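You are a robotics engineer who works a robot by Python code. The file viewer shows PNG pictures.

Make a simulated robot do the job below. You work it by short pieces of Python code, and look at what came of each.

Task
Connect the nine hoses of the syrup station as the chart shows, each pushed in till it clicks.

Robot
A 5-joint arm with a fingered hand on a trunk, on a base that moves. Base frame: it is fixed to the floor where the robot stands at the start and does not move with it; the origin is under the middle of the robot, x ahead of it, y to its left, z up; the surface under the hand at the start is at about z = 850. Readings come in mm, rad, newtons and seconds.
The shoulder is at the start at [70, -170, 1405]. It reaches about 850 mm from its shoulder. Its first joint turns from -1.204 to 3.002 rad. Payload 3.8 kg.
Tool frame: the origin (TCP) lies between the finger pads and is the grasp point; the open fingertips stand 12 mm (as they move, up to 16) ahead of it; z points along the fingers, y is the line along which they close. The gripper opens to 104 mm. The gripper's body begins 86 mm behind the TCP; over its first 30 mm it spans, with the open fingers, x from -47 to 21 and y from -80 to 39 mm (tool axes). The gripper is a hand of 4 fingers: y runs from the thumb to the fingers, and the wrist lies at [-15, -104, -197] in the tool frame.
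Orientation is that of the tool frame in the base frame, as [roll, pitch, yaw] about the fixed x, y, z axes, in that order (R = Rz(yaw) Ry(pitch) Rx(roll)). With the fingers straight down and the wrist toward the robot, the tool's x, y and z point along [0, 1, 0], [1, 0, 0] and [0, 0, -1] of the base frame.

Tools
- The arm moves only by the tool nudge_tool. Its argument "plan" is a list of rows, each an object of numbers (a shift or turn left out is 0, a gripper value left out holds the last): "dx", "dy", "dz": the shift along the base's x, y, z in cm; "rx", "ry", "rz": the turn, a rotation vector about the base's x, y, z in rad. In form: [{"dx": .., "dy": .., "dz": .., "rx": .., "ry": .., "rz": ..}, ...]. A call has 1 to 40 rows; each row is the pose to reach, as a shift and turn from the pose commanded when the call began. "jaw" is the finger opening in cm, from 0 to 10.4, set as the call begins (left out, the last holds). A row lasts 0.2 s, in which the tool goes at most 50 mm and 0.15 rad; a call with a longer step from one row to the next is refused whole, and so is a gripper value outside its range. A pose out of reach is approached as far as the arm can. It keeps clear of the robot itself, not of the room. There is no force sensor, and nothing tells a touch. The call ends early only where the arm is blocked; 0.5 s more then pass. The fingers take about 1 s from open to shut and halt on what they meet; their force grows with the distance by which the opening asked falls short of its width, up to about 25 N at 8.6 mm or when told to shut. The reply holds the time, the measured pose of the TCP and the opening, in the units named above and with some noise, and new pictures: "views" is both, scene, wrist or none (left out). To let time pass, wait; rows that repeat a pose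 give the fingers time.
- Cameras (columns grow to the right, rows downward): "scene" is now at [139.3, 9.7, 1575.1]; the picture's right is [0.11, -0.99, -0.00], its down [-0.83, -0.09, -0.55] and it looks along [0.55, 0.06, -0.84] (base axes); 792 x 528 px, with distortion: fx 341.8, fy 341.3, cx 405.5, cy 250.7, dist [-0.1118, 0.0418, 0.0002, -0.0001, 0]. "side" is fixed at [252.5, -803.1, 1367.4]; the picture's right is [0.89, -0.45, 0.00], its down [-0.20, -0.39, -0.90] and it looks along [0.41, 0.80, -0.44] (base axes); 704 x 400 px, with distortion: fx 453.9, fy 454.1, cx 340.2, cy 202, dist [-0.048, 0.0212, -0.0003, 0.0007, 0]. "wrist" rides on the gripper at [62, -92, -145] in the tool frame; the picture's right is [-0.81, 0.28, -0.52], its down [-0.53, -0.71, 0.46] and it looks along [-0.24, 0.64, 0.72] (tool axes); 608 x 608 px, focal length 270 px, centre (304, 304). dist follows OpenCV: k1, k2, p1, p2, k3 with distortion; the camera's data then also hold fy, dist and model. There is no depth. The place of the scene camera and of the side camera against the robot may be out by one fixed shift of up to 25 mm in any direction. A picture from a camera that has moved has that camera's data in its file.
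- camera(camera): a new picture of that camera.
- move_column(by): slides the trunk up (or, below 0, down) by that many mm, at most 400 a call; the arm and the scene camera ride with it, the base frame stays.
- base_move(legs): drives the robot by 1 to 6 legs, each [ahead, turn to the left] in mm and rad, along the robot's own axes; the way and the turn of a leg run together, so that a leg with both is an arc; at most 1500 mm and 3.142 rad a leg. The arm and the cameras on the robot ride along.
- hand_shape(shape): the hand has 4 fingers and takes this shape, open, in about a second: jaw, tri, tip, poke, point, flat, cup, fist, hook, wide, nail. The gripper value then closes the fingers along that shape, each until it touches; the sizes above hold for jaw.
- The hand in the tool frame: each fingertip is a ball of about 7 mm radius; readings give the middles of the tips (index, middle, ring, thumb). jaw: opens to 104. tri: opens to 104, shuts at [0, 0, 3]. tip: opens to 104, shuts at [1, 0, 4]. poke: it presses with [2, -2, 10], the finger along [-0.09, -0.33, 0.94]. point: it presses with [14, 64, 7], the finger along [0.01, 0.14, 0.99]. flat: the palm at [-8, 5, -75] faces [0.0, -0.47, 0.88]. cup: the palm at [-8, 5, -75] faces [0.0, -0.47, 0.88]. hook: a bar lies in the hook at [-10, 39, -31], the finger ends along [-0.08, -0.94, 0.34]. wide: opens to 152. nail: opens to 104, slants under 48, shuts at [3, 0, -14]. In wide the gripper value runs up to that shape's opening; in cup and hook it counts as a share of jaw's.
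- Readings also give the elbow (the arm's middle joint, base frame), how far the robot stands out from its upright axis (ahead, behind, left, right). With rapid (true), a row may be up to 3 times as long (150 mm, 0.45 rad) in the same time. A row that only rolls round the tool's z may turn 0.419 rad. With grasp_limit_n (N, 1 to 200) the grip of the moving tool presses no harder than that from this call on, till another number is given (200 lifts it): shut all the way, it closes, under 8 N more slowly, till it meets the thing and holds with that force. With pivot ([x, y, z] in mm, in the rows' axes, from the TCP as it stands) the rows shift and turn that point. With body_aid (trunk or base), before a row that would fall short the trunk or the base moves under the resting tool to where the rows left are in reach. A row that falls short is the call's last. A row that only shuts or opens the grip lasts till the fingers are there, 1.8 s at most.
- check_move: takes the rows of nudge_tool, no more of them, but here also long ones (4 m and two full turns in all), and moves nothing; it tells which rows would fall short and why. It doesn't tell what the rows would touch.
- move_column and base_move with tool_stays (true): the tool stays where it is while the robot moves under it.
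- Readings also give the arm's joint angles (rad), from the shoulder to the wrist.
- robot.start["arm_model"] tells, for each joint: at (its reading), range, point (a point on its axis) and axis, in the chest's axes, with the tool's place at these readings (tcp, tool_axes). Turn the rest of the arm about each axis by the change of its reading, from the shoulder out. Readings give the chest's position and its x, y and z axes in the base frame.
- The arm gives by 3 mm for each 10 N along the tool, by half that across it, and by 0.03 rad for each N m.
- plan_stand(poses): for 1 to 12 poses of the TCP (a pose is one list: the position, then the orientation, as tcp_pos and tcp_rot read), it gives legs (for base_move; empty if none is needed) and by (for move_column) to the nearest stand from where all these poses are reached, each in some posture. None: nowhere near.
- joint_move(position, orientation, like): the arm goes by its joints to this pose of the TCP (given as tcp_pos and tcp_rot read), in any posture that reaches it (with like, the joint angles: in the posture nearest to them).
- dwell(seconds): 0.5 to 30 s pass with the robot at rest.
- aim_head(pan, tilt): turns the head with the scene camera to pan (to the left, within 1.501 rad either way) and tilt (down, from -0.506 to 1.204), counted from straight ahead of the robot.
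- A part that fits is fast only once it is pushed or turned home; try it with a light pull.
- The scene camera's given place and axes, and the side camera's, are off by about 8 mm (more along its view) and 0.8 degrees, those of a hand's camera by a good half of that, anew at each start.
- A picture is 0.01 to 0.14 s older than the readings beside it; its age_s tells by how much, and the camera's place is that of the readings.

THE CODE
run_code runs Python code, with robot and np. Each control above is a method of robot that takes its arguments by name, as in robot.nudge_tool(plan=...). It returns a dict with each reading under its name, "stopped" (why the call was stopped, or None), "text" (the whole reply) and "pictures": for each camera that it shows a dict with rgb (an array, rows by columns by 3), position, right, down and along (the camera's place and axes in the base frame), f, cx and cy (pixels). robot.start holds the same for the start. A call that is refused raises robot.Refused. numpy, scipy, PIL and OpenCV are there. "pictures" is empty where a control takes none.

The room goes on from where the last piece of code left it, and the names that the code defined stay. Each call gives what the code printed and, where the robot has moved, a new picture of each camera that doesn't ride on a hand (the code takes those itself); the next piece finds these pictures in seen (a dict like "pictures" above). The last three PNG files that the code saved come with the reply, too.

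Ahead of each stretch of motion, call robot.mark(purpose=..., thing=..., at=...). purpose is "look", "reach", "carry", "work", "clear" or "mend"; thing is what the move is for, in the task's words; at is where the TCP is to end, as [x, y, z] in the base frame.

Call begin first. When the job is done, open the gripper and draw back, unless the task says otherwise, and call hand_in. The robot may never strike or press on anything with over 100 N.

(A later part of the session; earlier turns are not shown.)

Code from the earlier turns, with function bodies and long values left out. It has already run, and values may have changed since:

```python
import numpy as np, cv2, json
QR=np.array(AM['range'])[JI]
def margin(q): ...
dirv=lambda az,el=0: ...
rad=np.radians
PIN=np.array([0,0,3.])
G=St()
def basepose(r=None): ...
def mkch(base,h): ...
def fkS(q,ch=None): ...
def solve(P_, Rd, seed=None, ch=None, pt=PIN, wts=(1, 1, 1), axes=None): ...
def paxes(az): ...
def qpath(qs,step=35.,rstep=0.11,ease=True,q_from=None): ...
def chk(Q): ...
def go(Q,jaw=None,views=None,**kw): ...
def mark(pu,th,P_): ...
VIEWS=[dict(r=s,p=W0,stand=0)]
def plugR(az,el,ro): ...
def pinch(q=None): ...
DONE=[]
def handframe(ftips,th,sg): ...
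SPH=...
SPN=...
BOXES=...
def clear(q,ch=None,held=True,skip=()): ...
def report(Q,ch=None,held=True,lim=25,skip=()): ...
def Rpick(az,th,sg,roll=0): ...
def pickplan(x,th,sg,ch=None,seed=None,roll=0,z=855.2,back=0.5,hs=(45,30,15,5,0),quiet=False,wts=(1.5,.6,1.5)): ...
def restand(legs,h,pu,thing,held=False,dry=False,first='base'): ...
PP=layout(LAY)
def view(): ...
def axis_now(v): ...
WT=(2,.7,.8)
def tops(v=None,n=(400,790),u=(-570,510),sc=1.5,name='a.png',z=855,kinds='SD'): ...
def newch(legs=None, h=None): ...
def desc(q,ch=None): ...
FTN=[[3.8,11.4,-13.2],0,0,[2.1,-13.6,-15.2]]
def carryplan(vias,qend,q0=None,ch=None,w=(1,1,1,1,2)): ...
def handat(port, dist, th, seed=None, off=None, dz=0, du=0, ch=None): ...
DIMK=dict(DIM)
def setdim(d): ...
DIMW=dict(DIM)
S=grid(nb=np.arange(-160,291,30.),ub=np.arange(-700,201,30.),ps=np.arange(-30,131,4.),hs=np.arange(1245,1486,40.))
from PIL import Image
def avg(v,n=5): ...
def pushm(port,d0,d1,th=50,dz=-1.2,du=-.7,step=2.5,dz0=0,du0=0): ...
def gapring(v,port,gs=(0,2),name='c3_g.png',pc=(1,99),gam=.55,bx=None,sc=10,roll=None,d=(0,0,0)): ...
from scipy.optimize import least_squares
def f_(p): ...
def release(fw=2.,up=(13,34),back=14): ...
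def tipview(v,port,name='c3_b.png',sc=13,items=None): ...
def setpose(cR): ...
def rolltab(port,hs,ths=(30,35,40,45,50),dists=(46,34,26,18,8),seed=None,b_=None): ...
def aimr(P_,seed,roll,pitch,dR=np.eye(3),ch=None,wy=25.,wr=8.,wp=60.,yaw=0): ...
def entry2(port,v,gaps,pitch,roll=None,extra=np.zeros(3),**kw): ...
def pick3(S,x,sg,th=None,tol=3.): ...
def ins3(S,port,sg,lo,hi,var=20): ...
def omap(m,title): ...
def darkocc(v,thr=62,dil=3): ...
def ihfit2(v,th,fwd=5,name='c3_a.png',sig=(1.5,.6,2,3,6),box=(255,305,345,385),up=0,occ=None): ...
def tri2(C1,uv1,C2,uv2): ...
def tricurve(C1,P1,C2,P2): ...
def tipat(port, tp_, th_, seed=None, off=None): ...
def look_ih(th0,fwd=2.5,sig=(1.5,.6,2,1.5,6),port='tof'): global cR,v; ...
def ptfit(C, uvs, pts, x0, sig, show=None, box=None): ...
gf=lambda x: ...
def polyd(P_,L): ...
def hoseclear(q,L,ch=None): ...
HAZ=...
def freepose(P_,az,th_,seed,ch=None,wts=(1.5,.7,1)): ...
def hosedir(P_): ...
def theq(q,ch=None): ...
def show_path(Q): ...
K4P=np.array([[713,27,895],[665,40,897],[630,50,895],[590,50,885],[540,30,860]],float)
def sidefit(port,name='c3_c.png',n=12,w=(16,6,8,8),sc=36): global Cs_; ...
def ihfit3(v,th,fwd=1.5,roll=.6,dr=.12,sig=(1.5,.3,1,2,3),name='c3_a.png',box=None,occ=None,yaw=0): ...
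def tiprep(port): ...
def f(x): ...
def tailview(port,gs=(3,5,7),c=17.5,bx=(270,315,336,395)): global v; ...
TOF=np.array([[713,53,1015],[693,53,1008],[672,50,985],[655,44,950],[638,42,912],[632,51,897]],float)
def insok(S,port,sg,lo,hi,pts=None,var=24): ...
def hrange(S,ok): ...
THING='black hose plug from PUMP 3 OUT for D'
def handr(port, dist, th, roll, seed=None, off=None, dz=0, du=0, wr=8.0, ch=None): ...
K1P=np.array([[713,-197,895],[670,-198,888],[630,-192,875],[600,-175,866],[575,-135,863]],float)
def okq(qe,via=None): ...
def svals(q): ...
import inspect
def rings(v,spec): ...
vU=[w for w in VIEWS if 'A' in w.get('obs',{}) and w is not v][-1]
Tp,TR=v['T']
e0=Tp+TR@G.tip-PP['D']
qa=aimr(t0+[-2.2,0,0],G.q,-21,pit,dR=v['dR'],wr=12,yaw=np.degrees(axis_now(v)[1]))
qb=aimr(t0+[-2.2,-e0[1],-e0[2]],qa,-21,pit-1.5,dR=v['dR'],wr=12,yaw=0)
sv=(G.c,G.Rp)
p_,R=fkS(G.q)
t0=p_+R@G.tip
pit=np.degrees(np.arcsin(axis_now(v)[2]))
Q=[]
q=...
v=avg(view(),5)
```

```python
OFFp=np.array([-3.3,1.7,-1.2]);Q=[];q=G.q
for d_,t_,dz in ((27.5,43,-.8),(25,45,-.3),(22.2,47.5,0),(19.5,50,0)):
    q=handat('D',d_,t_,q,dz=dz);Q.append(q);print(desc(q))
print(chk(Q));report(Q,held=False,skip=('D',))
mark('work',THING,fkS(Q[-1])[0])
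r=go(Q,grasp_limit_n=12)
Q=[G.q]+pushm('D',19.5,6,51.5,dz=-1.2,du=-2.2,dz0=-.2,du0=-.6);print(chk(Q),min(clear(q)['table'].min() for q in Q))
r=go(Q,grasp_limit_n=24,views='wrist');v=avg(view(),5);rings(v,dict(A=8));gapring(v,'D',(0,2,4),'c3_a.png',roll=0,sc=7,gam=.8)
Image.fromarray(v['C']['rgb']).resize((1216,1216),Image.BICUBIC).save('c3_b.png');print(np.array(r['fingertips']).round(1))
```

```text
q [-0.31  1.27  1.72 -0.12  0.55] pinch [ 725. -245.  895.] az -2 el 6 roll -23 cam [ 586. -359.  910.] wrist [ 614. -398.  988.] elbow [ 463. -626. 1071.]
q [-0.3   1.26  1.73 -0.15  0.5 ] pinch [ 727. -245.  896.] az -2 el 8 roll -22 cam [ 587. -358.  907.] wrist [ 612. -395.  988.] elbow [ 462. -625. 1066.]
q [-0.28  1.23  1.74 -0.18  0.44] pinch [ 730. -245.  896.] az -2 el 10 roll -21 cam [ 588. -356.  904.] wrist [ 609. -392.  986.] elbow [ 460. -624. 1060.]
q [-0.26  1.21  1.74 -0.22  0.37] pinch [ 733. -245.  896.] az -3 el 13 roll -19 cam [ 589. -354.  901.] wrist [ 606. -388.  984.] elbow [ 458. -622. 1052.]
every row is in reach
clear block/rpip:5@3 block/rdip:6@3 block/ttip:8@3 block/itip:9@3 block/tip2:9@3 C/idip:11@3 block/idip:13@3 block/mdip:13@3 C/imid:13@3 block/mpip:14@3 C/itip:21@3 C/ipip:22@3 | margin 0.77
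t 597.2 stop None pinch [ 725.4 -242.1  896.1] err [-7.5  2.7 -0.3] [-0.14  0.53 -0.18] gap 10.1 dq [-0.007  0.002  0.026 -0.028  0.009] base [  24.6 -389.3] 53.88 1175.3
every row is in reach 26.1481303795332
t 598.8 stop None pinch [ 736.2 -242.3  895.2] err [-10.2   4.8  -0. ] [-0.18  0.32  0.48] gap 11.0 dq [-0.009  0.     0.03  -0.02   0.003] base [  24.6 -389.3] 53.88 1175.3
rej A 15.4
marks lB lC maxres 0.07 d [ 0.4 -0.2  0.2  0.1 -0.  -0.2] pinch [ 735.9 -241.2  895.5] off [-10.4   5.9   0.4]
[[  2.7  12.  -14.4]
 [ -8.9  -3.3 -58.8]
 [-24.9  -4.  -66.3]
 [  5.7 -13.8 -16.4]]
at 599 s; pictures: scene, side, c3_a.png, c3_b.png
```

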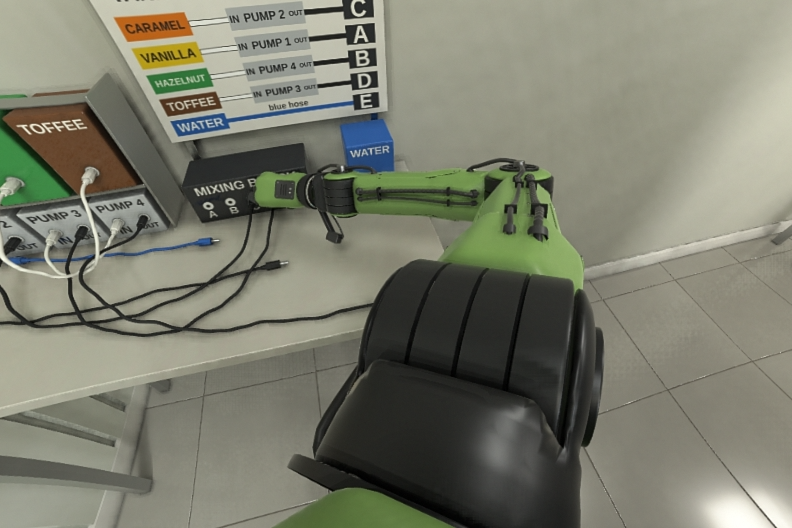

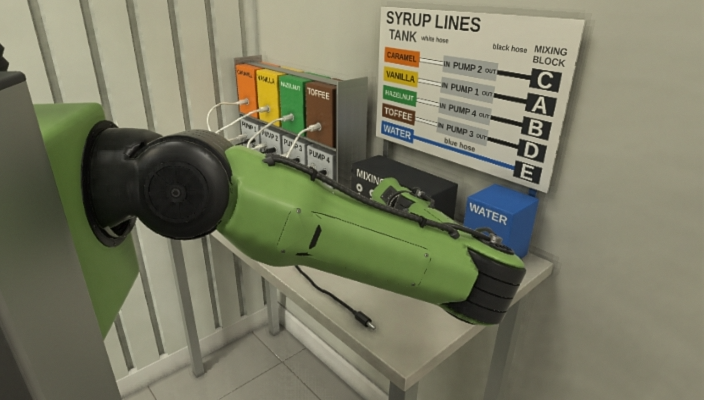

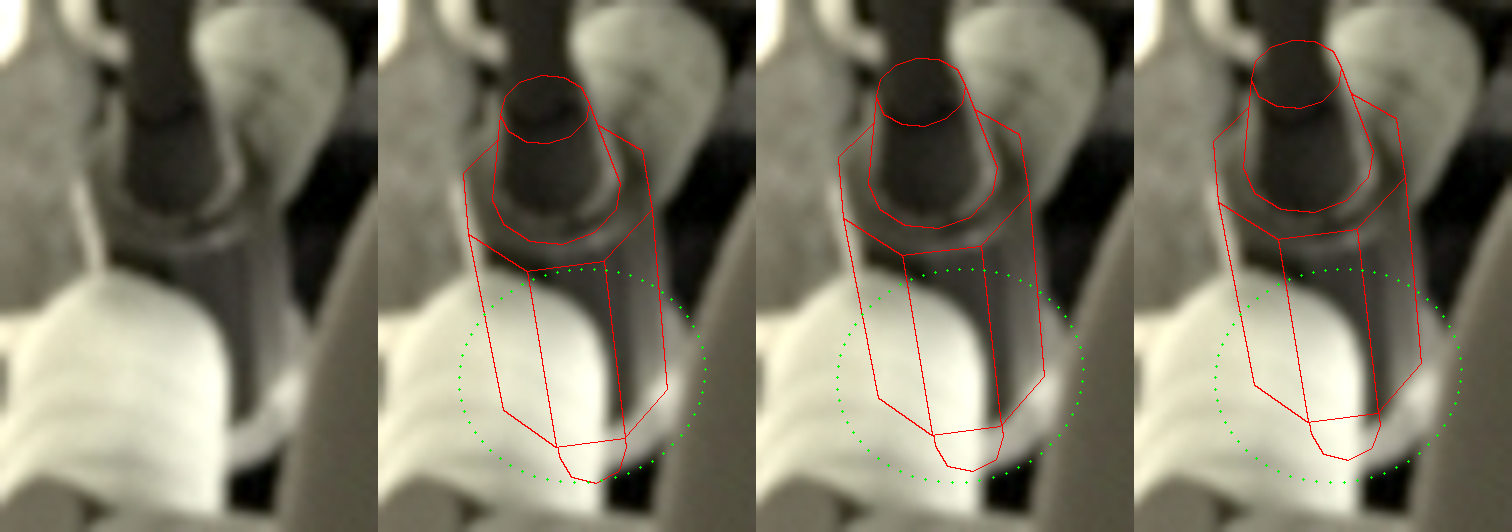

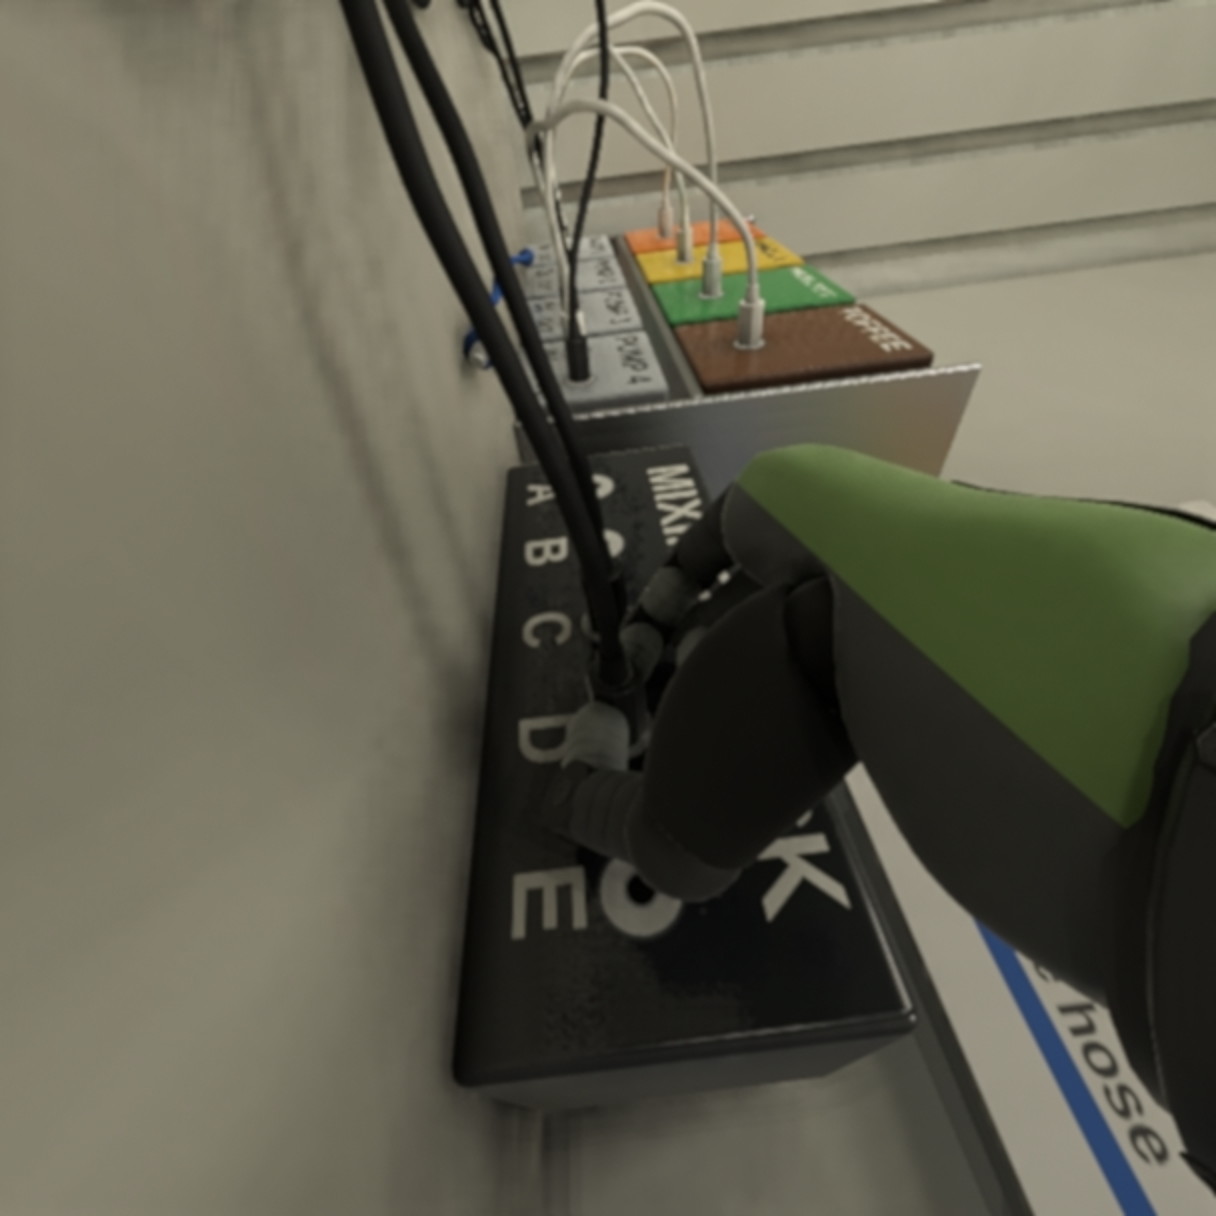

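```python
Q=pushm('D',6,22.5,51.5,dz0=-1.2,dz=-.3,du0=-2.2,du=.6,step=5.2);print(chk(Q))
mark('work',THING,fkS(Q[-1])[0])
r=go(Q,grasp_limit_n=18,views='wrist');v=avg(view(),5);rings(v,dict(A=8));gapring(v,'D',(0,2,4),'c3_a.png',roll=0,sc=7,gam=.8);print(np.array(r['fingertips']).round(1))
```

```text
every row is in reach
t 600.1 stop None pinch [ 731.7 -243.   892.7] err [ 1.9  1.1 -3.4] [-0.35  0.54 -0.35] gap 7.7 dq [-0.006  0.006  0.007 -0.014  0.01 ] base [  24.6 -389.3] 53.88 1175.3
rej A 19.4
marks  maxres 0.0 d [0. 0. 0. 0. 0. 0.] pinch [ 730.1 -242.   892.8] off [ 0.3  2.2 -3.2]
[[  3.8  11.  -11.2]
 [ -8.9  -3.3 -58.8]
 [-24.9  -4.  -66.3]
 [  2.2 -14.5 -14.4]]
at 600 s; pictures: scene, side, c3_a.png
```

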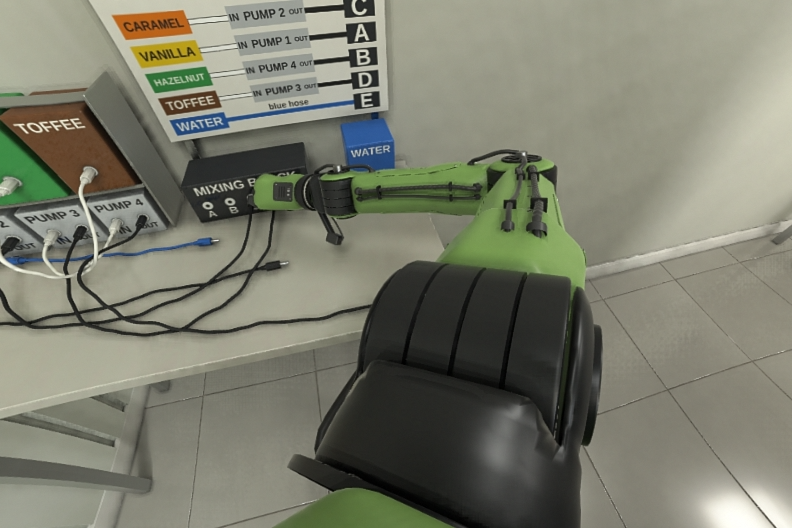

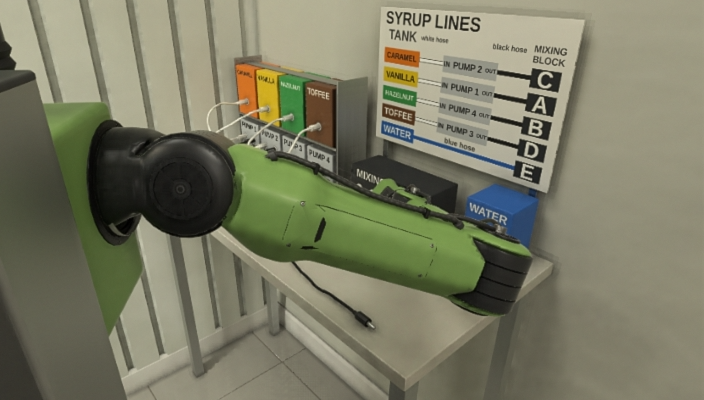

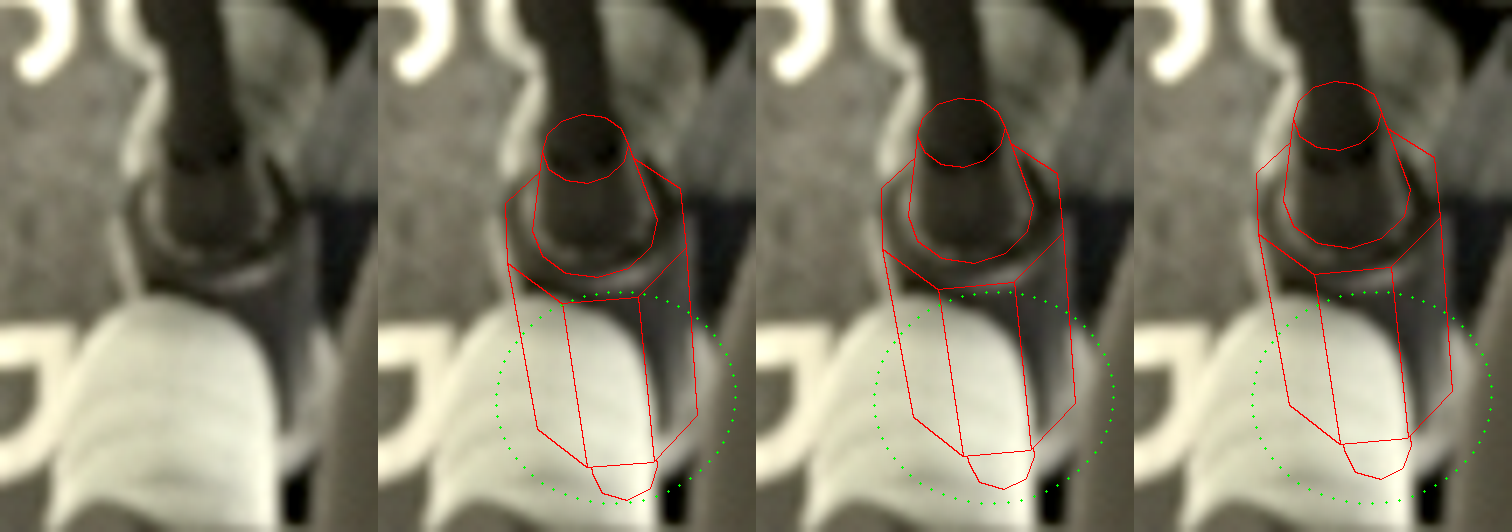

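```python
DONE.append('D') if isinstance(DONE,list) else DONE.add('D')
print(S.shape, type(DONE))
tops(None,name='c3_a.png',kinds='S',sc=1.5)
```

```text
(142352, 4) <class 'list'>
at 600 s; pictures: c3_a.png
```

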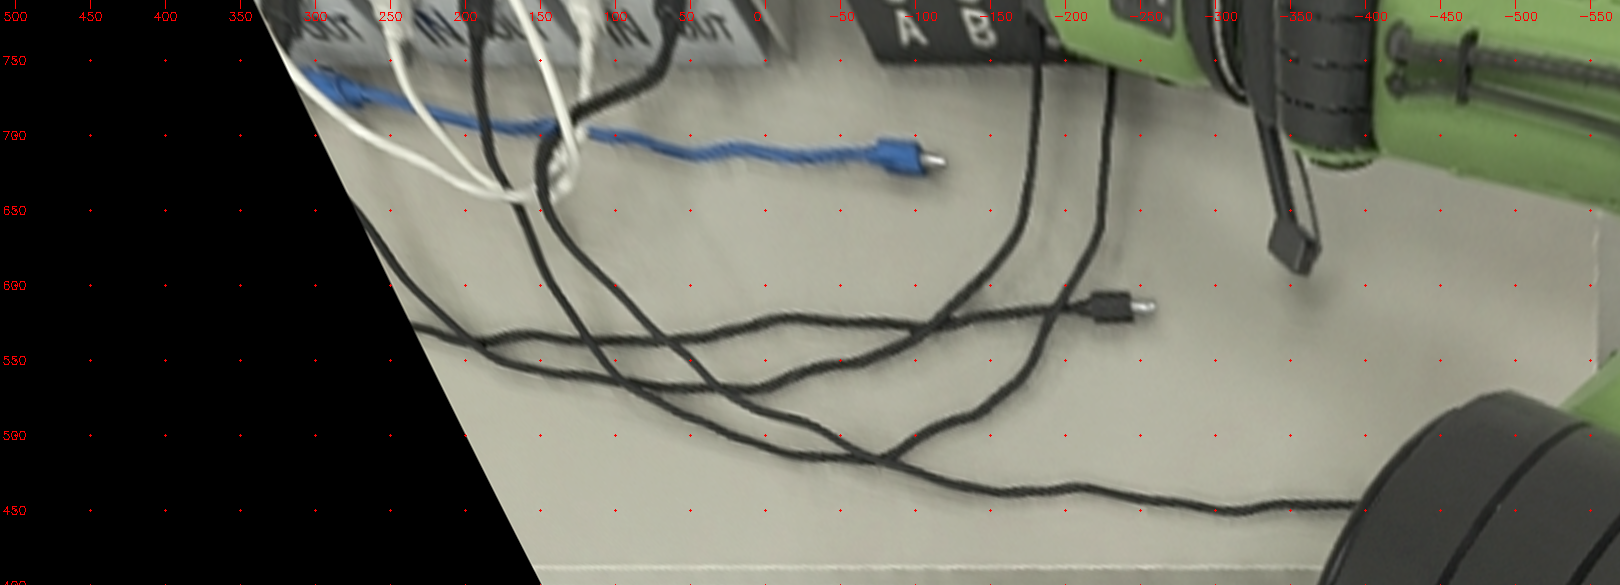

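```python
b0,h0=basepose()
SS=np.array([[b0[0],b0[1],rad(a_),h] for a_ in range(-40,141,2) for h in range(1060,1490,20)],float)
xB=(684,-90,-94)
ok=pick3(SS,xB,-1,th=47,tol=2.5);okW,RW=insok(SS,'W',-1,-18,55)
for h in range(1060,1490,40):
    m=SS[:,3]==h;print(h,'pick',hrange(SS[m],ok[m]),'| W',hrange(SS[m],okW[m]),[ (int(np.degrees(s[2]).round()),RW[i].round().astype(int).tolist()) for i,s in zip(np.nonzero(m&okW)[0],SS[m&okW]) if s[2]>.8])
print(np.round(HAZ[::3]),np.round(TOF[::3]),np.round(K4P[::3]),np.round(K1P[::3]))
print(list(zip(SPN,SPH.round().tolist())),BOXES)
```

```text
1060 pick - | W - []
1100 pick - | W - []
1140 pick - | W - []
1180 pick - | W - []
1220 pick - | W 0..10 []
1260 pick 96..96 | W 0..20 []
1300 pick 100..100 | W -2..22 []
1340 pick - | W -2..24,54..54 [(54, [21, 26, 9, 14])]
1380 pick - | W 2..24,60..62 [(60, [28, 32, 14, 16]), (62, [33, 37, 21, 23])]
1420 pick - | W 10..28,66..72 [(66, [34, 38, 16, 16]), (68, [37, 41, 21, 21]), (70, [41, 44, 25, 25]), (72, [43, 46, 28, 29])]
1460 pick - | W 22..30,78..84 [(78, [46, 50, 27, 26]), (80, [48, 51, 29, 29]), (82, [50, 53, 32, 31]), (84, [51, 54, 34, 33])]
[[ 713.  173. 1015.]
 [ 585.  128.  960.]
 [ 659.   81.  894.]] [[ 713.   53. 1015.]
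 [ 655.   44.  950.]] [[713.  27. 895.]
 [590.  50. 885.]] [[ 713. -197.  895.]
 [ 600. -175.  866.]]
[('itip', [4.0, 12.0, -14.0, 7.0]), ('idip', [3.0, 27.0, -20.0, 8.0]), ('imid', [5.0, 36.0, -32.0, 8.0]), ('ipip', [7.0, 44.0, -46.0, 9.0]), ('imcp', [8.0, 22.0, -85.0, 14.0]), ('mpip', [-11.0, 33.0, -33.0, 8.0]), ('mdip', [-10.0, 10.0, -32.0, 8.0]), ('rpip', [-30.0, 31.0, -37.0, 8.0]), ('rdip', [-28.0, 8.0, -38.0, 8.0]), ('rmcp', [-33.0, 22.0, -82.0, 14.0]), ('ttip', [2.0, -14.0, -15.0, 8.0]), ('tip2', [2.0, -36.0, -18.0, 9.0]), ('tmid', [0.0, -44.0, -55.0, 13.0]), ('tbase', [2.0, -38.0, -90.0, 18.0]), ('palm', [-12.0, -20.0, -115.0, 36.0]), ('palm2', [-15.0, -60.0, -145.0, 42.0]), ('wrist', [-15.0, -104.0, -197.0, 55.0]), ('cam', [65.0, -100.0, -152.0, 16.0])] {'table': ((412, -557, 820), (900, 497, 850)), 'rack': ((748.8, -15, 850), (900, 482, 1165)), 'block': ((748.8, -326, 850), (850, -68, 950)), 'water': ((748.8, -510, 850), (850, -404, 1000)), 'back': ((850, -2000, 0), (1000, 2000, 2500)), 'left': ((-2000, 526, 0), (2000, 700, 2500))}
at 600 s; pictures: none, as the robot has not moved
```

```python
okE,RE=insok(SS,'E',1,18,55)
cand=[(560,-330,75),(520,-330,90),(500,-330,105),(560,-350,90),(600,-340,70),(480,-320,110)]
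oks=[pick3(SS,x_,1,th=28,tol=3) for x_ in cand]
for h in range(1180,1490,40):
    m=SS[:,3]==h;print(h,'E',hrange(SS[m],okE[m]),'| picks',[hrange(SS[m],o[m]) for o in oks])
sv=G.sg
for hd,hs in ((50,(1300,1340,1380)),(54,(1300,1340,1380)),(58,(1340,1380)),(62,(1340,1380,1420))):
    print(hd);rolltab('W',hs,ths=(36,44,51),dists=(46,34,19,8),seed=np.array([-.2,.9,1.6,-.6,.3]),b_=(b0[0],b0[1],hd))
```

```text
1180 E - | picks ['-', '-', '-', '-', '-', '-']
1220 E 20..26 | picks ['42..54', '-', '-', '48..48', '42..44', '-']
1260 E 18..36 | picks ['48..56', '44..50', '48..50', '48..50', '42..60', '50..50']
1300 E 18..46 | picks ['-', '14..18,38..48', '50..52', '48..52', '-', '50..52']
1340 E 18..54 | picks ['-', '12..14,30..46', '50..52', '44..52', '-', '52..54']
1380 E 18..54 | picks ['-', '26..44', '50..54', '42..50', '-', '52..56']
1420 E 28..56 | picks ['-', '24..42', '50..56', '38..50', '-', '54..58']
1460 E 40..60 | picks ['-', '24..42', '50..56', '36..48', '-', '54..60']
50
1300  | th36:  18!  15!  23  26 | th44:  26!  29  32  32! | th51:  26  22  16  11
1340  | th36: -21 -28! -30! -31! | th44:   2  -4 -21 -29! | th51:  12   8   1  -7
1380  | th36: -29! -29! -30! -30! | th44: -26! -27! -27! -27! | th51:  -2 -10 -24! -24!
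54
1300  | th36:  29!  26!  13!  14! | th44:  34!  32!  30!  27! | th51:  39!  38!  36!  34!
1340  | th36:  13   6  -8 -20! | th44:  19  15   9   3 | th51:  25  22  18  14
1380  | th36: -21! -21! -22! -22! | th44:   4  -2 -19! -19! | th51:  15  11   5  -2
58
1340  | th36:  29!  27!  28!  28! | th44:  35!  35!  33!  33! | th51:  35  33  30  27
1380  | th36:   7   1 -15! -15! | th44:  17  14   8   2 | th51:  26  23  19  15
62
1340  | th36:  84  84  83  83 | th44:  85  85  85  84 | th51:  85  86  86  85
1380  | th36:  80  80  79  79 | th44:  80  80  80  79 | th51:  79  79  80  80
1420  | th36:  75  75  75  74 | th44:  74  74  74  74 | th51:  73  73  74  74
at 600 s; pictures: none, as the robot has not moved
```

```python
for h in (1260,1300,1320,1340):
  for hd in (94,96,98,100,102,104,106,108):
    ch=mkch([b0[0],b0[1],rad(hd)],h);best=None
    for th_ in (44,47,50):
        Rd=Rpick(-94,th_,-1,-3);P_=np.array([684,-90,858.])-6*dirv(rad(-94))
        q,e,d=solve(P_,Rd,np.array([-.2,.9,1.6,-1.7,.6]),ch,axes=paxes(rad(-94)),wts=WT)
        s=np.linalg.norm(e*np.array(WT))+10*d
        if best is None or s<best[0]: best=(s,th_,q,e,d)
    if best[0]<5: print(h,hd,best[1],best[2].round(2),best[3].round(1),round(best[4],2),round(svals(best[2])))
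print(WT)
```

```text
1260 94 44 [ 0.21  0.92  0.98 -1.77  0.98] [-0.2 -2.4  0.5] 0.07 97
1260 96 44 [ 0.2   0.93  0.92 -1.77  0.96] [ 0.   0.5 -0.1] 0.02 96
1260 98 47 [ 0.19  0.94  0.86 -1.77  0.94] [ 0.   0.6 -0.2] 0.02 95
1260 100 50 [ 0.18  0.96  0.8  -1.76  0.92] [ 0.   0.6 -0.2] 0.02 94
1260 102 50 [ 0.19  0.97  0.72 -1.74  0.91] [ 0.1  2.9 -1.1] 0.11 93
1300 96 44 [ 0.2   0.89  0.84 -1.64  1.03] [-0.3 -3.2  0.7] 0.1 86
1300 98 44 [ 0.2   0.9   0.77 -1.64  1.02] [-0.  -0.7  0.2] 0.02 85
1300 100 47 [ 0.2   0.91  0.71 -1.62  1.  ] [-0.1 -0.9  0.3] 0.03 84
1300 102 47 [ 0.21  0.92  0.63 -1.6   0.99] [ 0.1  1.2 -0.4] 0.04 82
1300 104 50 [ 0.2   0.93  0.56 -1.58  0.97] [ 0.   0.5 -0.2] 0.02 81
1300 106 50 [ 0.22  0.94  0.46 -1.54  0.96] [ 0.1  1.8 -0.9] 0.08 80
1300 108 50 [ 0.25  0.95  0.35 -1.49  0.95] [ 0.   2.5 -1.6] 0.12 79
1320 98 44 [ 0.2   0.88  0.73 -1.56  1.05] [-0.2 -2.9  0.7] 0.1 80
1320 100 44 [ 0.21  0.89  0.65 -1.55  1.04] [-0.  -0.6  0.2] 0.02 78
1320 102 47 [ 0.21  0.9   0.59 -1.53  1.02] [-0.1 -1.2  0.4] 0.04 76
1320 104 47 [ 0.22  0.91  0.49 -1.5   1.01] [ 0.   0.4 -0.2] 0.02 75
1320 106 50 [ 0.22  0.92  0.42 -1.46  0.99] [-0.  -0.6  0.3] 0.03 74
1320 108 50 [ 0.25  0.93  0.31 -1.41  0.99] [ 0.   0.1 -0. ] 0.0 73
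1340 100 44 [ 0.21  0.87  0.61 -1.47  1.08] [-0.2 -3.1  0.9] 0.11 72
1340 102 44 [ 0.23  0.88  0.52 -1.44  1.07] [-0.1 -1.3  0.5] 0.05 70
1340 104 44 [ 0.25  0.89  0.42 -1.4   1.06] [ 0.   0.1 -0. ] 0.0 69
1340 106 44 [ 0.27  0.9   0.32 -1.35  1.05] [ 0.   0.8 -0.5] 0.04 68
1340 108 47 [ 0.27  0.91  0.24 -1.3   1.03] [ 0.  -0.7  0.5] 0.04 68
(2, 0.7, 0.8)
at 600 s; pictures: none, as the robot has not moved
```

```python
chP=mkch([b0[0],b0[1],rad(101.5)],1335);chW=mkch([b0[0],b0[1],rad(53.5)],1335)
svIH=(G.c,G.Rp,G.tip,G.ax)
m_,F46=handframe(FTN,rad(45),-1);AXP=F46[:,0].copy();YP=F46[:,1].copy()
def torq(q,ch,trail,ax=None):
    p_,R=fkS(q,ch);P_=p_+R@PIN;h=P_[2]-858;e=rad(np.interp(h,[0,10,40,80,150,250,330],[0,12,30,43,55,70,88]));dh=P_[:2]-np.array(trail,float);dh/=np.linalg.norm(dh)
    d=np.r_[dh*np.cos(e),np.sin(e)];a_=R@(AXP if ax is None else ax);c_=np.cross(a_,d);ph=np.arccos(np.clip(a_@d,-1,1));return 7*2*np.sin(ph/2)*(c_@(R@YP))/max(np.linalg.norm(c_),1e-6)
def lowest(q,ch):
    p_,R=fkS(q,ch);P_=SPH[:,:3]@R.T+p_;return (P_[:,2]-SPH[:,3]).min()
def pinchc(q,ch):
    p_,R=fkS(q,ch);return p_+R@PIN
def d2(q,ch,trail=None):
    p_,R=fkS(q,ch);a_=R@AXP
    return 'q %s pinch %s az %d el %d roll %d low %d sv %d'%(q.round(2),(p_+R@PIN).round(),np.degrees(np.arctan2(a_[1],a_[0])),np.degrees(np.arcsin(a_[2])),np.degrees(np.arcsin(-R[2,1])),lowest(q,ch),svals(q))+('' if trail is None else ' torque %.1f'%torq(q,ch,trail))
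qP=solve(np.array([684,-90,858.])-6*dirv(rad(-94)),Rpick(-94,45,-1,-3),np.array([.2,.9,.6,-1.5,1.05]),chP,axes=paxes(rad(-94)),wts=WT)[0];print(d2(qP,chP))
hds=np.linspace(101.5,53.5,5);chs=[mkch([b0[0],b0[1],rad(a_)],1335) for a_ in hds];trs=[(685,45),(680,30),(665,-20),(650,-130),(630,-250)]
for PA in ((546,-135,1000),(546,-135,960),(590,-135,980),(510,-120,1000)):
    def f(q): return np.r_[(pinchc(q,chP)-PA)/8,[torq(q,c_,t_) for c_,t_ in zip(chs,trs)],(q-qP)*1.2,max(0,905-lowest(q,chP))/5,max(0,.2-margin(q[None])[0])*50]
    so=least_squares(f,qP,bounds=(QR[:,0]+.12,QR[:,1]-.12));print(PA)
    for c_,t_ in zip(chs[::2],trs[::2]): print('   ',d2(so.x,c_,t_))
```

```text
q [ 0.22  0.88  0.56 -1.47  1.06] pinch [684. -84. 858.] az -93 el -1 roll -2 low 850 sv 72
(546, -135, 1000)
    q [ 0.63  0.92  0.17 -1.88 -0.3 ] pinch [ 595. -120.  963.] az -62 el 20 roll 63 low 911 sv 94 torque 3.3
    q [ 0.63  0.92  0.17 -1.88 -0.3 ] pinch [ 656. -375.  963.] az -86 el 20 roll 63 low 911 sv 94 torque -0.3
    q [ 0.63  0.92  0.17 -1.88 -0.3 ] pinch [ 607. -633.  963.] az -110 el 20 roll 63 low 911 sv 94 torque -2.1
(546, -135, 960)
    q [ 0.6   0.89  0.17 -1.87 -0.17] pinch [ 586. -123.  947.] az -66 el 23 roll 57 low 897 sv 89 torque 3.1
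    q [ 0.6   0.89  0.17 -1.87 -0.17] pinch [ 646. -374.  947.] az -90 el 23 roll 57 low 897 sv 89 torque -0.5
    q [ 0.6   0.89  0.17 -1.87 -0.17] pinch [ 598. -628.  947.] az -114 el 23 roll 57 low 897 sv 89 torque -2.4
(590, -135, 980)
    q [ 0.58  0.94  0.2  -1.84 -0.31] pinch [ 614. -130.  964.] az -60 el 21 roll 61 low 912 sv 95 torque 2.9
    q [ 0.58  0.94  0.2  -1.84 -0.31] pinch [ 669. -392.  964.] az -84 el 21 roll 61 low 912 sv 95 torque -0.4
    q [ 0.58  0.94  0.2  -1.84 -0.31] pinch [ 612. -654.  964.] az -108 el 21 roll 61 low 912 sv 95 torque -2.2
(510, -120, 1000)
    q [ 0.68  0.88  0.16 -1.89 -0.24] pinch [573. -96. 954.] az -63 el 18 roll 63 low 902 sv 89 torque 3.8
    q [ 0.68  0.88  0.16 -1.89 -0.24] pinch [ 645. -344.  954.] az -87 el 18 roll 63 low 902 sv 89 torque -0.3
    q [ 0.68  0.88  0.16 -1.89 -0.24] pinch [ 610. -600.  954.] az -111 el 18 roll 63 low 902 sv 89 torque -2.4
at 600 s; pictures: none, as the robot has not moved
```

```python
rng=np.random.default_rng(0)
lo=QR[:,0]+.15;lo[2]=.5;hi=QR[:,1]-.15
def multi(f,n=25,seed0=None,sp=.7):
    out=[]
    for i in range(n):
        s=np.clip(seed0+rng.normal(0,sp,5)*(i>0),lo+.01,hi-.01);so=least_squares(f,s,bounds=(lo,hi),max_nfev=60)
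        if all(np.abs(so.x-o[1]).max()>.15 for o in out): out.append((so.cost,so.x))
    return sorted(out,key=lambda t:t[0])
for PA in ((560,-140,980),(600,-200,960),(560,-200,1040),(600,-280,1000)):
    def f(q): return np.r_[(pinchc(q,chP)-PA)/10,[torq(q,c_,t_) for c_,t_ in zip(chs[::2],trs[::2])],(q-qP)*.7,max(0,905-lowest(q,chP))/5]
    print(PA)
    for c,q in multi(f,14,qP)[:3]:
        print('  %.1f'%c,d2(q,chP),[round(torq(q,c_,t_),1) for c_,t_ in zip(chs,trs)])
```

```text
(560, -140, 980)
  2.5 q [-0.86  1.21  2.03 -1.86  0.41] pinch [ 564. -140.  976.] az -3 el 34 roll 32 low 940 sv 82 [np.float64(-1.4), np.float64(0.3), np.float64(0.7), np.float64(0.7), np.float64(0.6)]
  7.1 q [-0.73  1.02  0.5   1.76 -2.78] pinch [ 556. -138.  982.] az -169 el 0 roll 61 low 913 sv 123 [np.float64(0.5), np.float64(-0.7), np.float64(-0.9), np.float64(-0.7), np.float64(-0.3)]
  39.2 q [ 0.37  0.91  0.5  -1.86 -0.19] pinch [ 630. -117.  947.] az -55 el 26 roll 51 low 900 sv 90 [np.float64(2.6), np.float64(0.9), np.float64(-0.4), np.float64(-1.3), np.float64(-2.0)]
(600, -200, 960)
  1.1 q [-0.95  1.17  1.9  -1.86  0.7 ] pinch [ 601. -200.  958.] az -22 el 38 roll 21 low 928 sv 93 [np.float64(-0.5), np.float64(0.2), np.float64(0.4), np.float64(0.3), np.float64(0.2)]
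  19.3 q [ 0.18  0.93  0.5  -1.86 -0.02] pinch [ 652. -190.  943.] az -63 el 38 roll 38 low 899 sv 92 [np.float64(1.8), np.float64(0.7), np.float64(-0.3), np.float64(-1.1), np.float64(-1.7)]
  58.8 q [-0.79  1.03  1.57 -1.86  2.85] pinch [ 669. -192.  930.] az -70 el -46 roll -40 low 900 sv 115 [np.float64(-6.7), np.float64(-4.7), np.float64(-3.2), np.float64(-2.0), np.float64(-1.1)]
(560, -200, 1040)
  26.3 q [-1.    1.27  2.05 -1.86  0.43] pinch [ 574. -167.  983.] az 4 el 37 roll 37 low 941 sv 76 [np.float64(-0.3), np.float64(1.1), np.float64(1.5), np.float64(1.6), np.float64(1.5)]
  86.6 q [ 0.23  0.96  0.5  -1.86 -0.29] pinch [ 665. -176.  970.] az -51 el 33 roll 49 low 918 sv 97 [np.float64(2.4), np.float64(1.2), np.float64(0.3), np.float64(-0.5), np.float64(-1.1)]
  134.8 q [-1.    1.18  1.74 -1.86  2.85] pinch [ 659. -176.  961.] az -60 el -39 roll -45 low 929 sv 100 [np.float64(-8.1), np.float64(-6.3), np.float64(-4.9), np.float64(-3.9), np.float64(-3.1)]
(600, -280, 1000)
  19.3 q [-1.    1.1   1.79 -1.86  0.72] pinch [ 624. -259.  951.] az -26 el 43 roll 22 low 908 sv 102 [np.float64(0.8), np.float64(1.2), np.float64(1.2), np.float64(1.1), np.float64(0.9)]
  21.3 q [-1.    1.01  0.5   1.79  2.85] pinch [ 556. -253.  982.] az -156 el -26 roll 48 low 926 sv 117 [np.float64(2.0), np.float64(0.6), np.float64(-0.3), np.float64(-0.9), np.float64(-1.2)]
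  38.7 q [-0.04  0.93  0.5  -1.86 -0.04] pinch [ 671. -274.  956.] az -59 el 50 roll 33 low 904 sv 92 [np.float64(2.4), np.float64(1.5), np.float64(0.7), np.float64(0.1), np.float64(-0.4)]
at 600 s; pictures: none, as the robot has not moved
```

```python
HP,HW,HDP,HDW=1265,1335,97.,53.5
chP=mkch([b0[0],b0[1],rad(HDP)],HP);chW=mkch([b0[0],b0[1],rad(HDW)],HW)
qP=solve(np.array([684,-90,858.])-6*dirv(rad(-94)),Rpick(-94,46,-1,-3),np.array([.2,.9,.9,-1.7,1.]),chP,axes=paxes(rad(-94)),wts=WT)[0];print(d2(qP,chP))
chs=[chP]+[mkch([b0[0],b0[1],rad(a_)],HW) for a_ in np.linspace(HDP,HDW,4)];trs=[(680,35),(680,35),(665,-20),(645,-150),(620,-280)]
for PA in ((580,-222,955),(600,-215,950),(620,-215,945),(580,-222,935)):
    def f(q): return np.r_[(pinchc(q,chP)-PA)/8,[torq(q,c_,t_) for c_,t_ in zip(chs,trs)],(q-qP)*.9,max(0,900-lowest(q,chP))/5]
    print(PA)
    for c,q in multi(f,8,np.array([-.8,1.15,1.9,-1.8,.7]),.4)[:2]:
        print('  %.1f'%c,d2(q,chP),[float(round(torq(q,c_,t_),1)) for c_,t_ in zip(chs,trs)],pinchc(q,chW).round())
```

```text
q [ 0.2   0.93  0.88 -1.75  0.96] pinch [684. -84. 858.] az -93 el 0 roll -2 low 850 sv 94
(580, -222, 955)
  24.8 q [-1.    1.34  2.05 -1.86  0.56] pinch [ 598. -187.  924.] az -5 el 39 roll 29 low 888 sv 73 [0.9, -0.8, 0.3, 0.5, 0.5] [ 580. -637.  994.]
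(600, -215, 950)
  14.1 q [-1.    1.34  1.99 -1.86  0.6 ] pinch [ 615. -191.  926.] az -9 el 41 roll 26 low 892 sv 78 [1.0, -0.6, 0.3, 0.4, 0.3] [ 590. -652.  996.]
(620, -215, 945)
  9.8 q [-1.    1.34  1.95 -1.85  0.54] pinch [ 626. -195.  930.] az -6 el 43 roll 28 low 892 sv 80 [1.6, -0.0, 0.8, 0.9, 0.8] [ 595. -662. 1000.]
(580, -222, 935)
  17.2 q [-1.    1.32  2.04 -1.86  0.64] pinch [ 596. -193.  918.] az -10 el 38 roll 26 low 885 sv 74 [0.8, -1.1, -0.0, 0.2, 0.1] [ 574. -640.  988.]
at 600 s; pictures: none, as the robot has not moved
```

```python
HP=HW=1335;HDP=101.
chP=mkch([b0[0],b0[1],rad(HDP)],HP);chW=mkch([b0[0],b0[1],rad(HDW)],HW)
qsB=pickplan((684,-90,-94),44.5,-1,ch=chP,seed=np.array([.2,.9,.6,-1.5,1.05]),roll=-3,z=858.2,back=6,hs=(60,24,0),wts=WT)
K3P=np.array([[713,-243,895],[640,-232,880],[560,-185,856]]);K1P=np.array([[713,-197,895],[640,-185,878],[575,-110,858]])
for q in qsB: print(d2(q,chP),[hoseclear(q,L,chP) for L in (HAZ,TOF,K4P,K1P)])
report(qsB,chP,held=False)
Qa=release(fw=3,up=(13,30),back=16);report(Qa,held=False,skip=('D',));print(chk(Qa),desc(Qa[-1]))
restand([[0,rad(HDP)-b0[2]]],HP,'reach','blue',dry=Qa[-1],first='col')
qs0=Qa[-1];print(desc(qs0,chP))
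for t in np.linspace(0,1,7):
    q=qs0+(qsB[0]-qs0)*t;print(d2(q,chP),[hoseclear(q,L,chP) for L in (HAZ,TOF,K4P)],round(min(clear(q,chP,False)['rack'].min(),clear(q,chP,False)['block'].min())))
```

```text
pick q [ 0.22  0.88  0.58 -1.48  1.06] err roll,pitch,yaw [-0.1 -1.9  0.6] 0.07
q [ 0.2   0.94  0.72 -1.71  0.96] pinch [684. -84. 918.] az -95 el 4 roll -3 low 909 sv 89 [(35, 'cam'), (22, 'palm2'), (49, 'cam'), (82, 'tip2')]
q [ 0.21  0.9   0.64 -1.57  1.02] pinch [684. -84. 882.] az -94 el 0 roll -3 low 874 sv 79 [(30, 'cam'), (16, 'palm2'), (25, 'cam'), (67, 'tip2')]
q [ 0.22  0.88  0.58 -1.48  1.06] pinch [684. -84. 858.] az -93 el -2 roll -2 low 850 sv 72 [(30, 'cam'), (14, 'palm2'), (9, 'cam'), (64, 'tip2')]
clear table/tip2:1@2 table/itip:1@2 table/ttip:1@2 table/idip:6@2 block/ipip:11@2 table/imid:14@2 block/imid:19@1 table/ipip:22@2 block/mpip:23@0 table/mdip:23@2 | margin 0.3
clear block/rpip:6@1 block/rdip:8@1 block/ttip:8@1 block/itip:9@0 block/tip2:9@1 C/idip:10@0 C/imid:11@0 block/mdip:14@0 block/idip:14@1 block/mpip:15@1 C/ipip:19@0 C/itip:20@0 | margin 0.58
would fall short: row 5 (row 5: the arm can't take that pose from this posture; short by 11.0 mm and 0.052 rad; no clear posture reaches the last pose from here; with body_aid the robot looks for a place from which the rows are in reach) q [-0.38  1.46  1.93 -0.51  0.57] pinch [ 714. -249.  928.] az -6 el 13 roll -11 cam [ 562. -345.  948.] wrist [ 578. -368. 1035.] elbow [ 483. -621. 1129.]
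restand clear {'block': (27, 'itip'), 'C': (35, 'idip'), 'D': (22, 'itip')} end [  24.62 -389.28] 101.0
q [-0.38  1.46  1.93 -0.51  0.57] pinch [ 391.  211. 1087.] az 41 el 13 roll -11 cam [ 358.   35. 1107.] wrist [ 385.   30. 1195.] elbow [ 506. -211. 1289.]
q [-0.38  1.46  1.93 -0.51  0.57] pinch [ 391.  211. 1087.] az 41 el 4 roll -11 low 1074 sv 58 [(206, 'tip2'), (295, 'tip2'), (285, 'tip2')] 264
q [-0.28  1.37  1.73 -0.71  0.64] pinch [ 514.  219. 1087.] az 17 el 5 roll -14 low 1072 sv 37 [(120, 'tip2'), (212, 'tip2'), (236, 'tip2')] 217
q [-0.19  1.29  1.53 -0.91  0.7 ] pinch [ 619.  188. 1074.] az -7 el 3 roll -17 low 1057 sv 40 [(60, 'tip2'), (129, 'tip2'), (189, 'tip2')] 115
q [-0.09  1.2   1.33 -1.11  0.77] pinch [ 694.  129. 1044.] az -30 el 0 roll -16 low 1028 sv 62 [(35, 'idip'), (46, 'tip2'), (140, 'tip2')] 31
q [ 0.01  1.12  1.13 -1.31  0.83] pinch [ 730.   55. 1003.] az -53 el -2 roll -13 low 988 sv 81 [(63, 'cam'), (5, 'ttip'), (90, 'tip2')] -12
q [ 0.1   1.03  0.92 -1.51  0.9 ] pinch [725. -20. 957.] az -75 el -1 roll -8 low 946 sv 90 [(35, 'cam'), (0, 'palm'), (68, 'ttip')] -19
q [ 0.2   0.94  0.72 -1.71  0.96] pinch [684. -84. 918.] az -95 el 4 roll -3 low 909 sv 89 [(35, 'cam'), (22, 'palm2'), (49, 'cam')] 11
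at 600 s; pictures: scene, side
```

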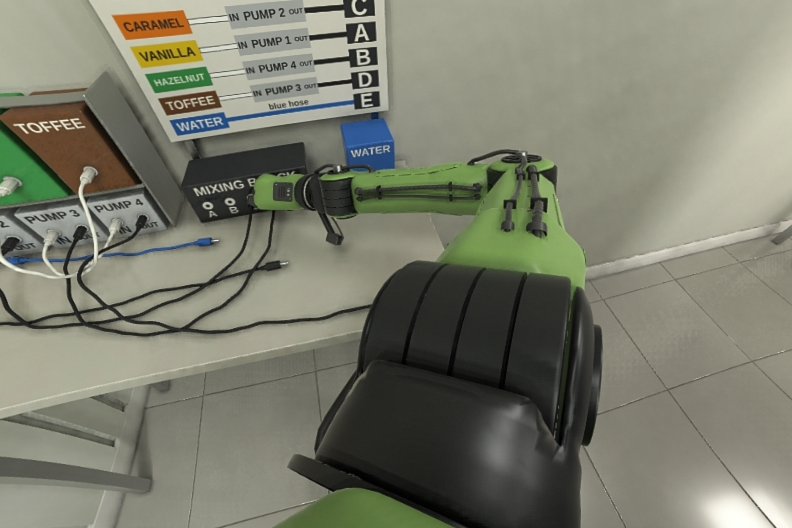

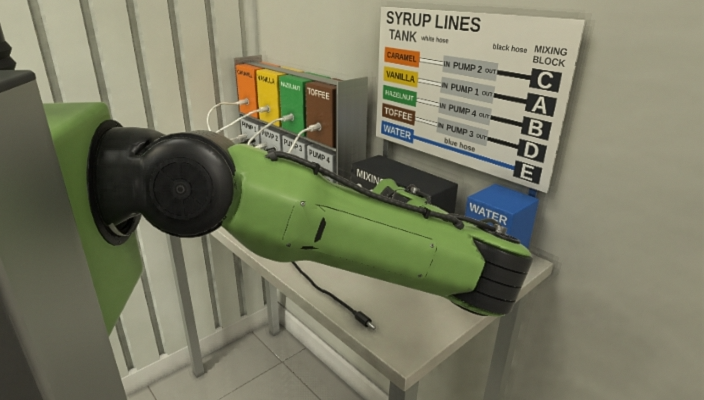

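```python
Qa=release(fw=3,up=(11,17),back=5);report(Qa,held=False,skip=('D',));print(chk(Qa),desc(Qa[-1]),[round(svals(q)) for q in Qa])
restand([[0,rad(HDP)-b0[2]]],HP,'reach','blue',dry=Qa[-1],first='col')
qs0=Qa[-1]
vias=carryplan([(540,110,1075),(620,-10,1020),(665,-70,960)],qsB[0],q0=qs0,ch=chP,w=(1,1,1,1,2))
Qr=qpath(vias+qsB[:2],step=42,rstep=.12,q_from=qs0)
print(len(Qr),min(svals(q) for q in Qr),[min(hoseclear(q,L,chP) for q in Qr) for L in (HAZ,TOF,K4P)]);report(Qr,chP,held=False)
print(chk(np.vstack([Qa,Qr])))
```

```text
clear block/rpip:6@1 block/rdip:8@1 block/ttip:8@1 block/itip:9@0 block/tip2:9@1 C/idip:10@0 C/imid:11@0 block/mdip:14@0 block/idip:14@1 block/mpip:15@1 C/ipip:19@0 C/itip:20@0 | margin 0.68
every row is in reach q [-0.34  1.36  1.84 -0.35  0.48] pinch [ 725. -248.  915.] az -3 el 13 roll -14 cam [ 579. -354.  929.] wrist [ 596. -380. 1015.] elbow [ 474. -625. 1099.] [86, 86, 80, 73]
restand clear {'block': (15, 'rdip'), 'C': (24, 'idip'), 'D': (9, 'itip')} end [  24.62 -389.28] 101.0
q [-0.33  1.32  1.94 -1.46  0.64] pinch [ 541.  112. 1074.] az -11 el 21 roll -6 cam [ 377.   37. 1084.] wrist [ 379.   23. 1174.] elbow [ 500. -225. 1247.]
q [-0.12  1.09  1.54 -1.93  0.77] pinch [ 622.   -9. 1019.] az -62 el 20 roll -5 cam [ 461.   72. 1033.] wrist [ 453.   60. 1124.] elbow [ 471. -220. 1176.]
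q [ 0.18  0.98  0.89 -1.89  0.89] pinch [666. -70. 960.] az -93 el 17 roll -3 cam [575.  84. 987.] wrist [ 565.   72. 1077.] elbow [ 442. -173. 1153.]
26 26.73265104422959 [(30, 'cam'), (16, 'palm2'), (25, 'cam')]
clear block/ipip:9@24 block/imid:17@24 block/mpip:22@24 table/tip2:24@25 tof/imcp:25@20 | margin 0.08
every row is in reach
at 600 s; pictures: scene, side
```

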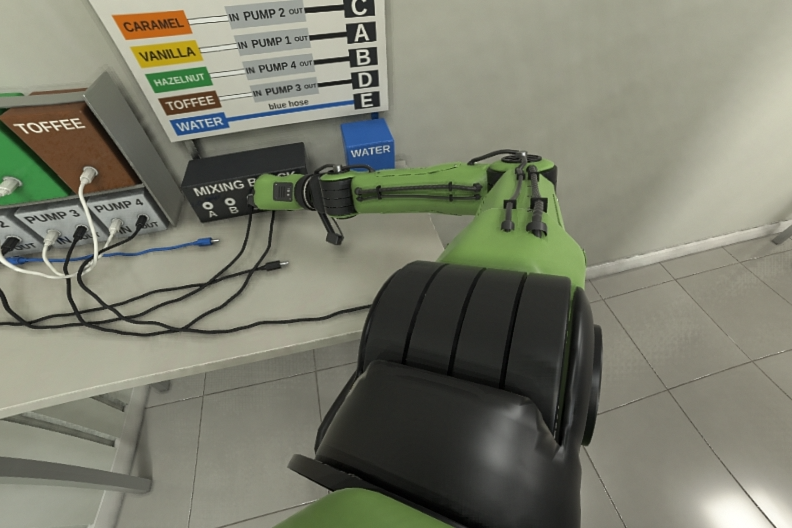

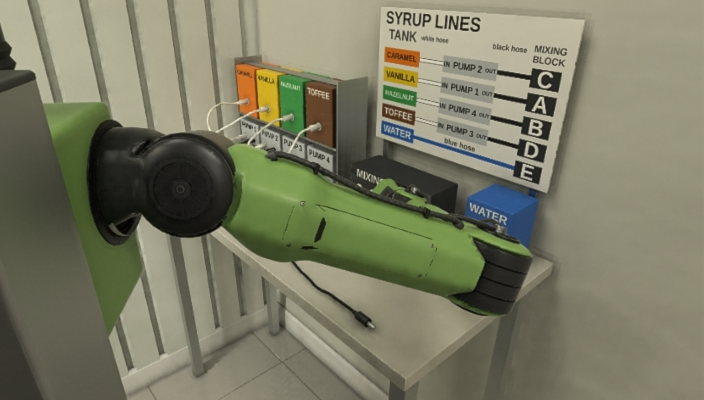

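```python
mark('clear',THING,fkS(Qa[-1])[0]);r=go(Qa,jaw=2.4,grasp_limit_n=200)
THING='blue hose plug for WATER'
restand([[0,rad(HDP)-b0[2]]],HP,'reach',THING,first='col');newch(legs=True,h=HP)
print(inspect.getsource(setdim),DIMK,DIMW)
```

```text
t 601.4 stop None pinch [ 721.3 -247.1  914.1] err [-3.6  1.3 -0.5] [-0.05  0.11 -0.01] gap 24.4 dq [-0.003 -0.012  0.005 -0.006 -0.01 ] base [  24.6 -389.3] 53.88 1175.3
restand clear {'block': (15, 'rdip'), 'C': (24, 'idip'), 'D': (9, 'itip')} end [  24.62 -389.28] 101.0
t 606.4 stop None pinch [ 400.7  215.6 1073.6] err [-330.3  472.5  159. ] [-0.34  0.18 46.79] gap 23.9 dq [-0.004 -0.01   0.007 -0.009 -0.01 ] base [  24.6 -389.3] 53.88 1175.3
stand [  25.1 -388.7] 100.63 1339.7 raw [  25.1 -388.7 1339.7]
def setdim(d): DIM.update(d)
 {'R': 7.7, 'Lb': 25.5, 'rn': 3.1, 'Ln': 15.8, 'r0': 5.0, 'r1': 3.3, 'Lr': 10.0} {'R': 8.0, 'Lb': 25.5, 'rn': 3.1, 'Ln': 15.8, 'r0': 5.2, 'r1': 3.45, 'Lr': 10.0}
at 606 s; pictures: scene, side
```

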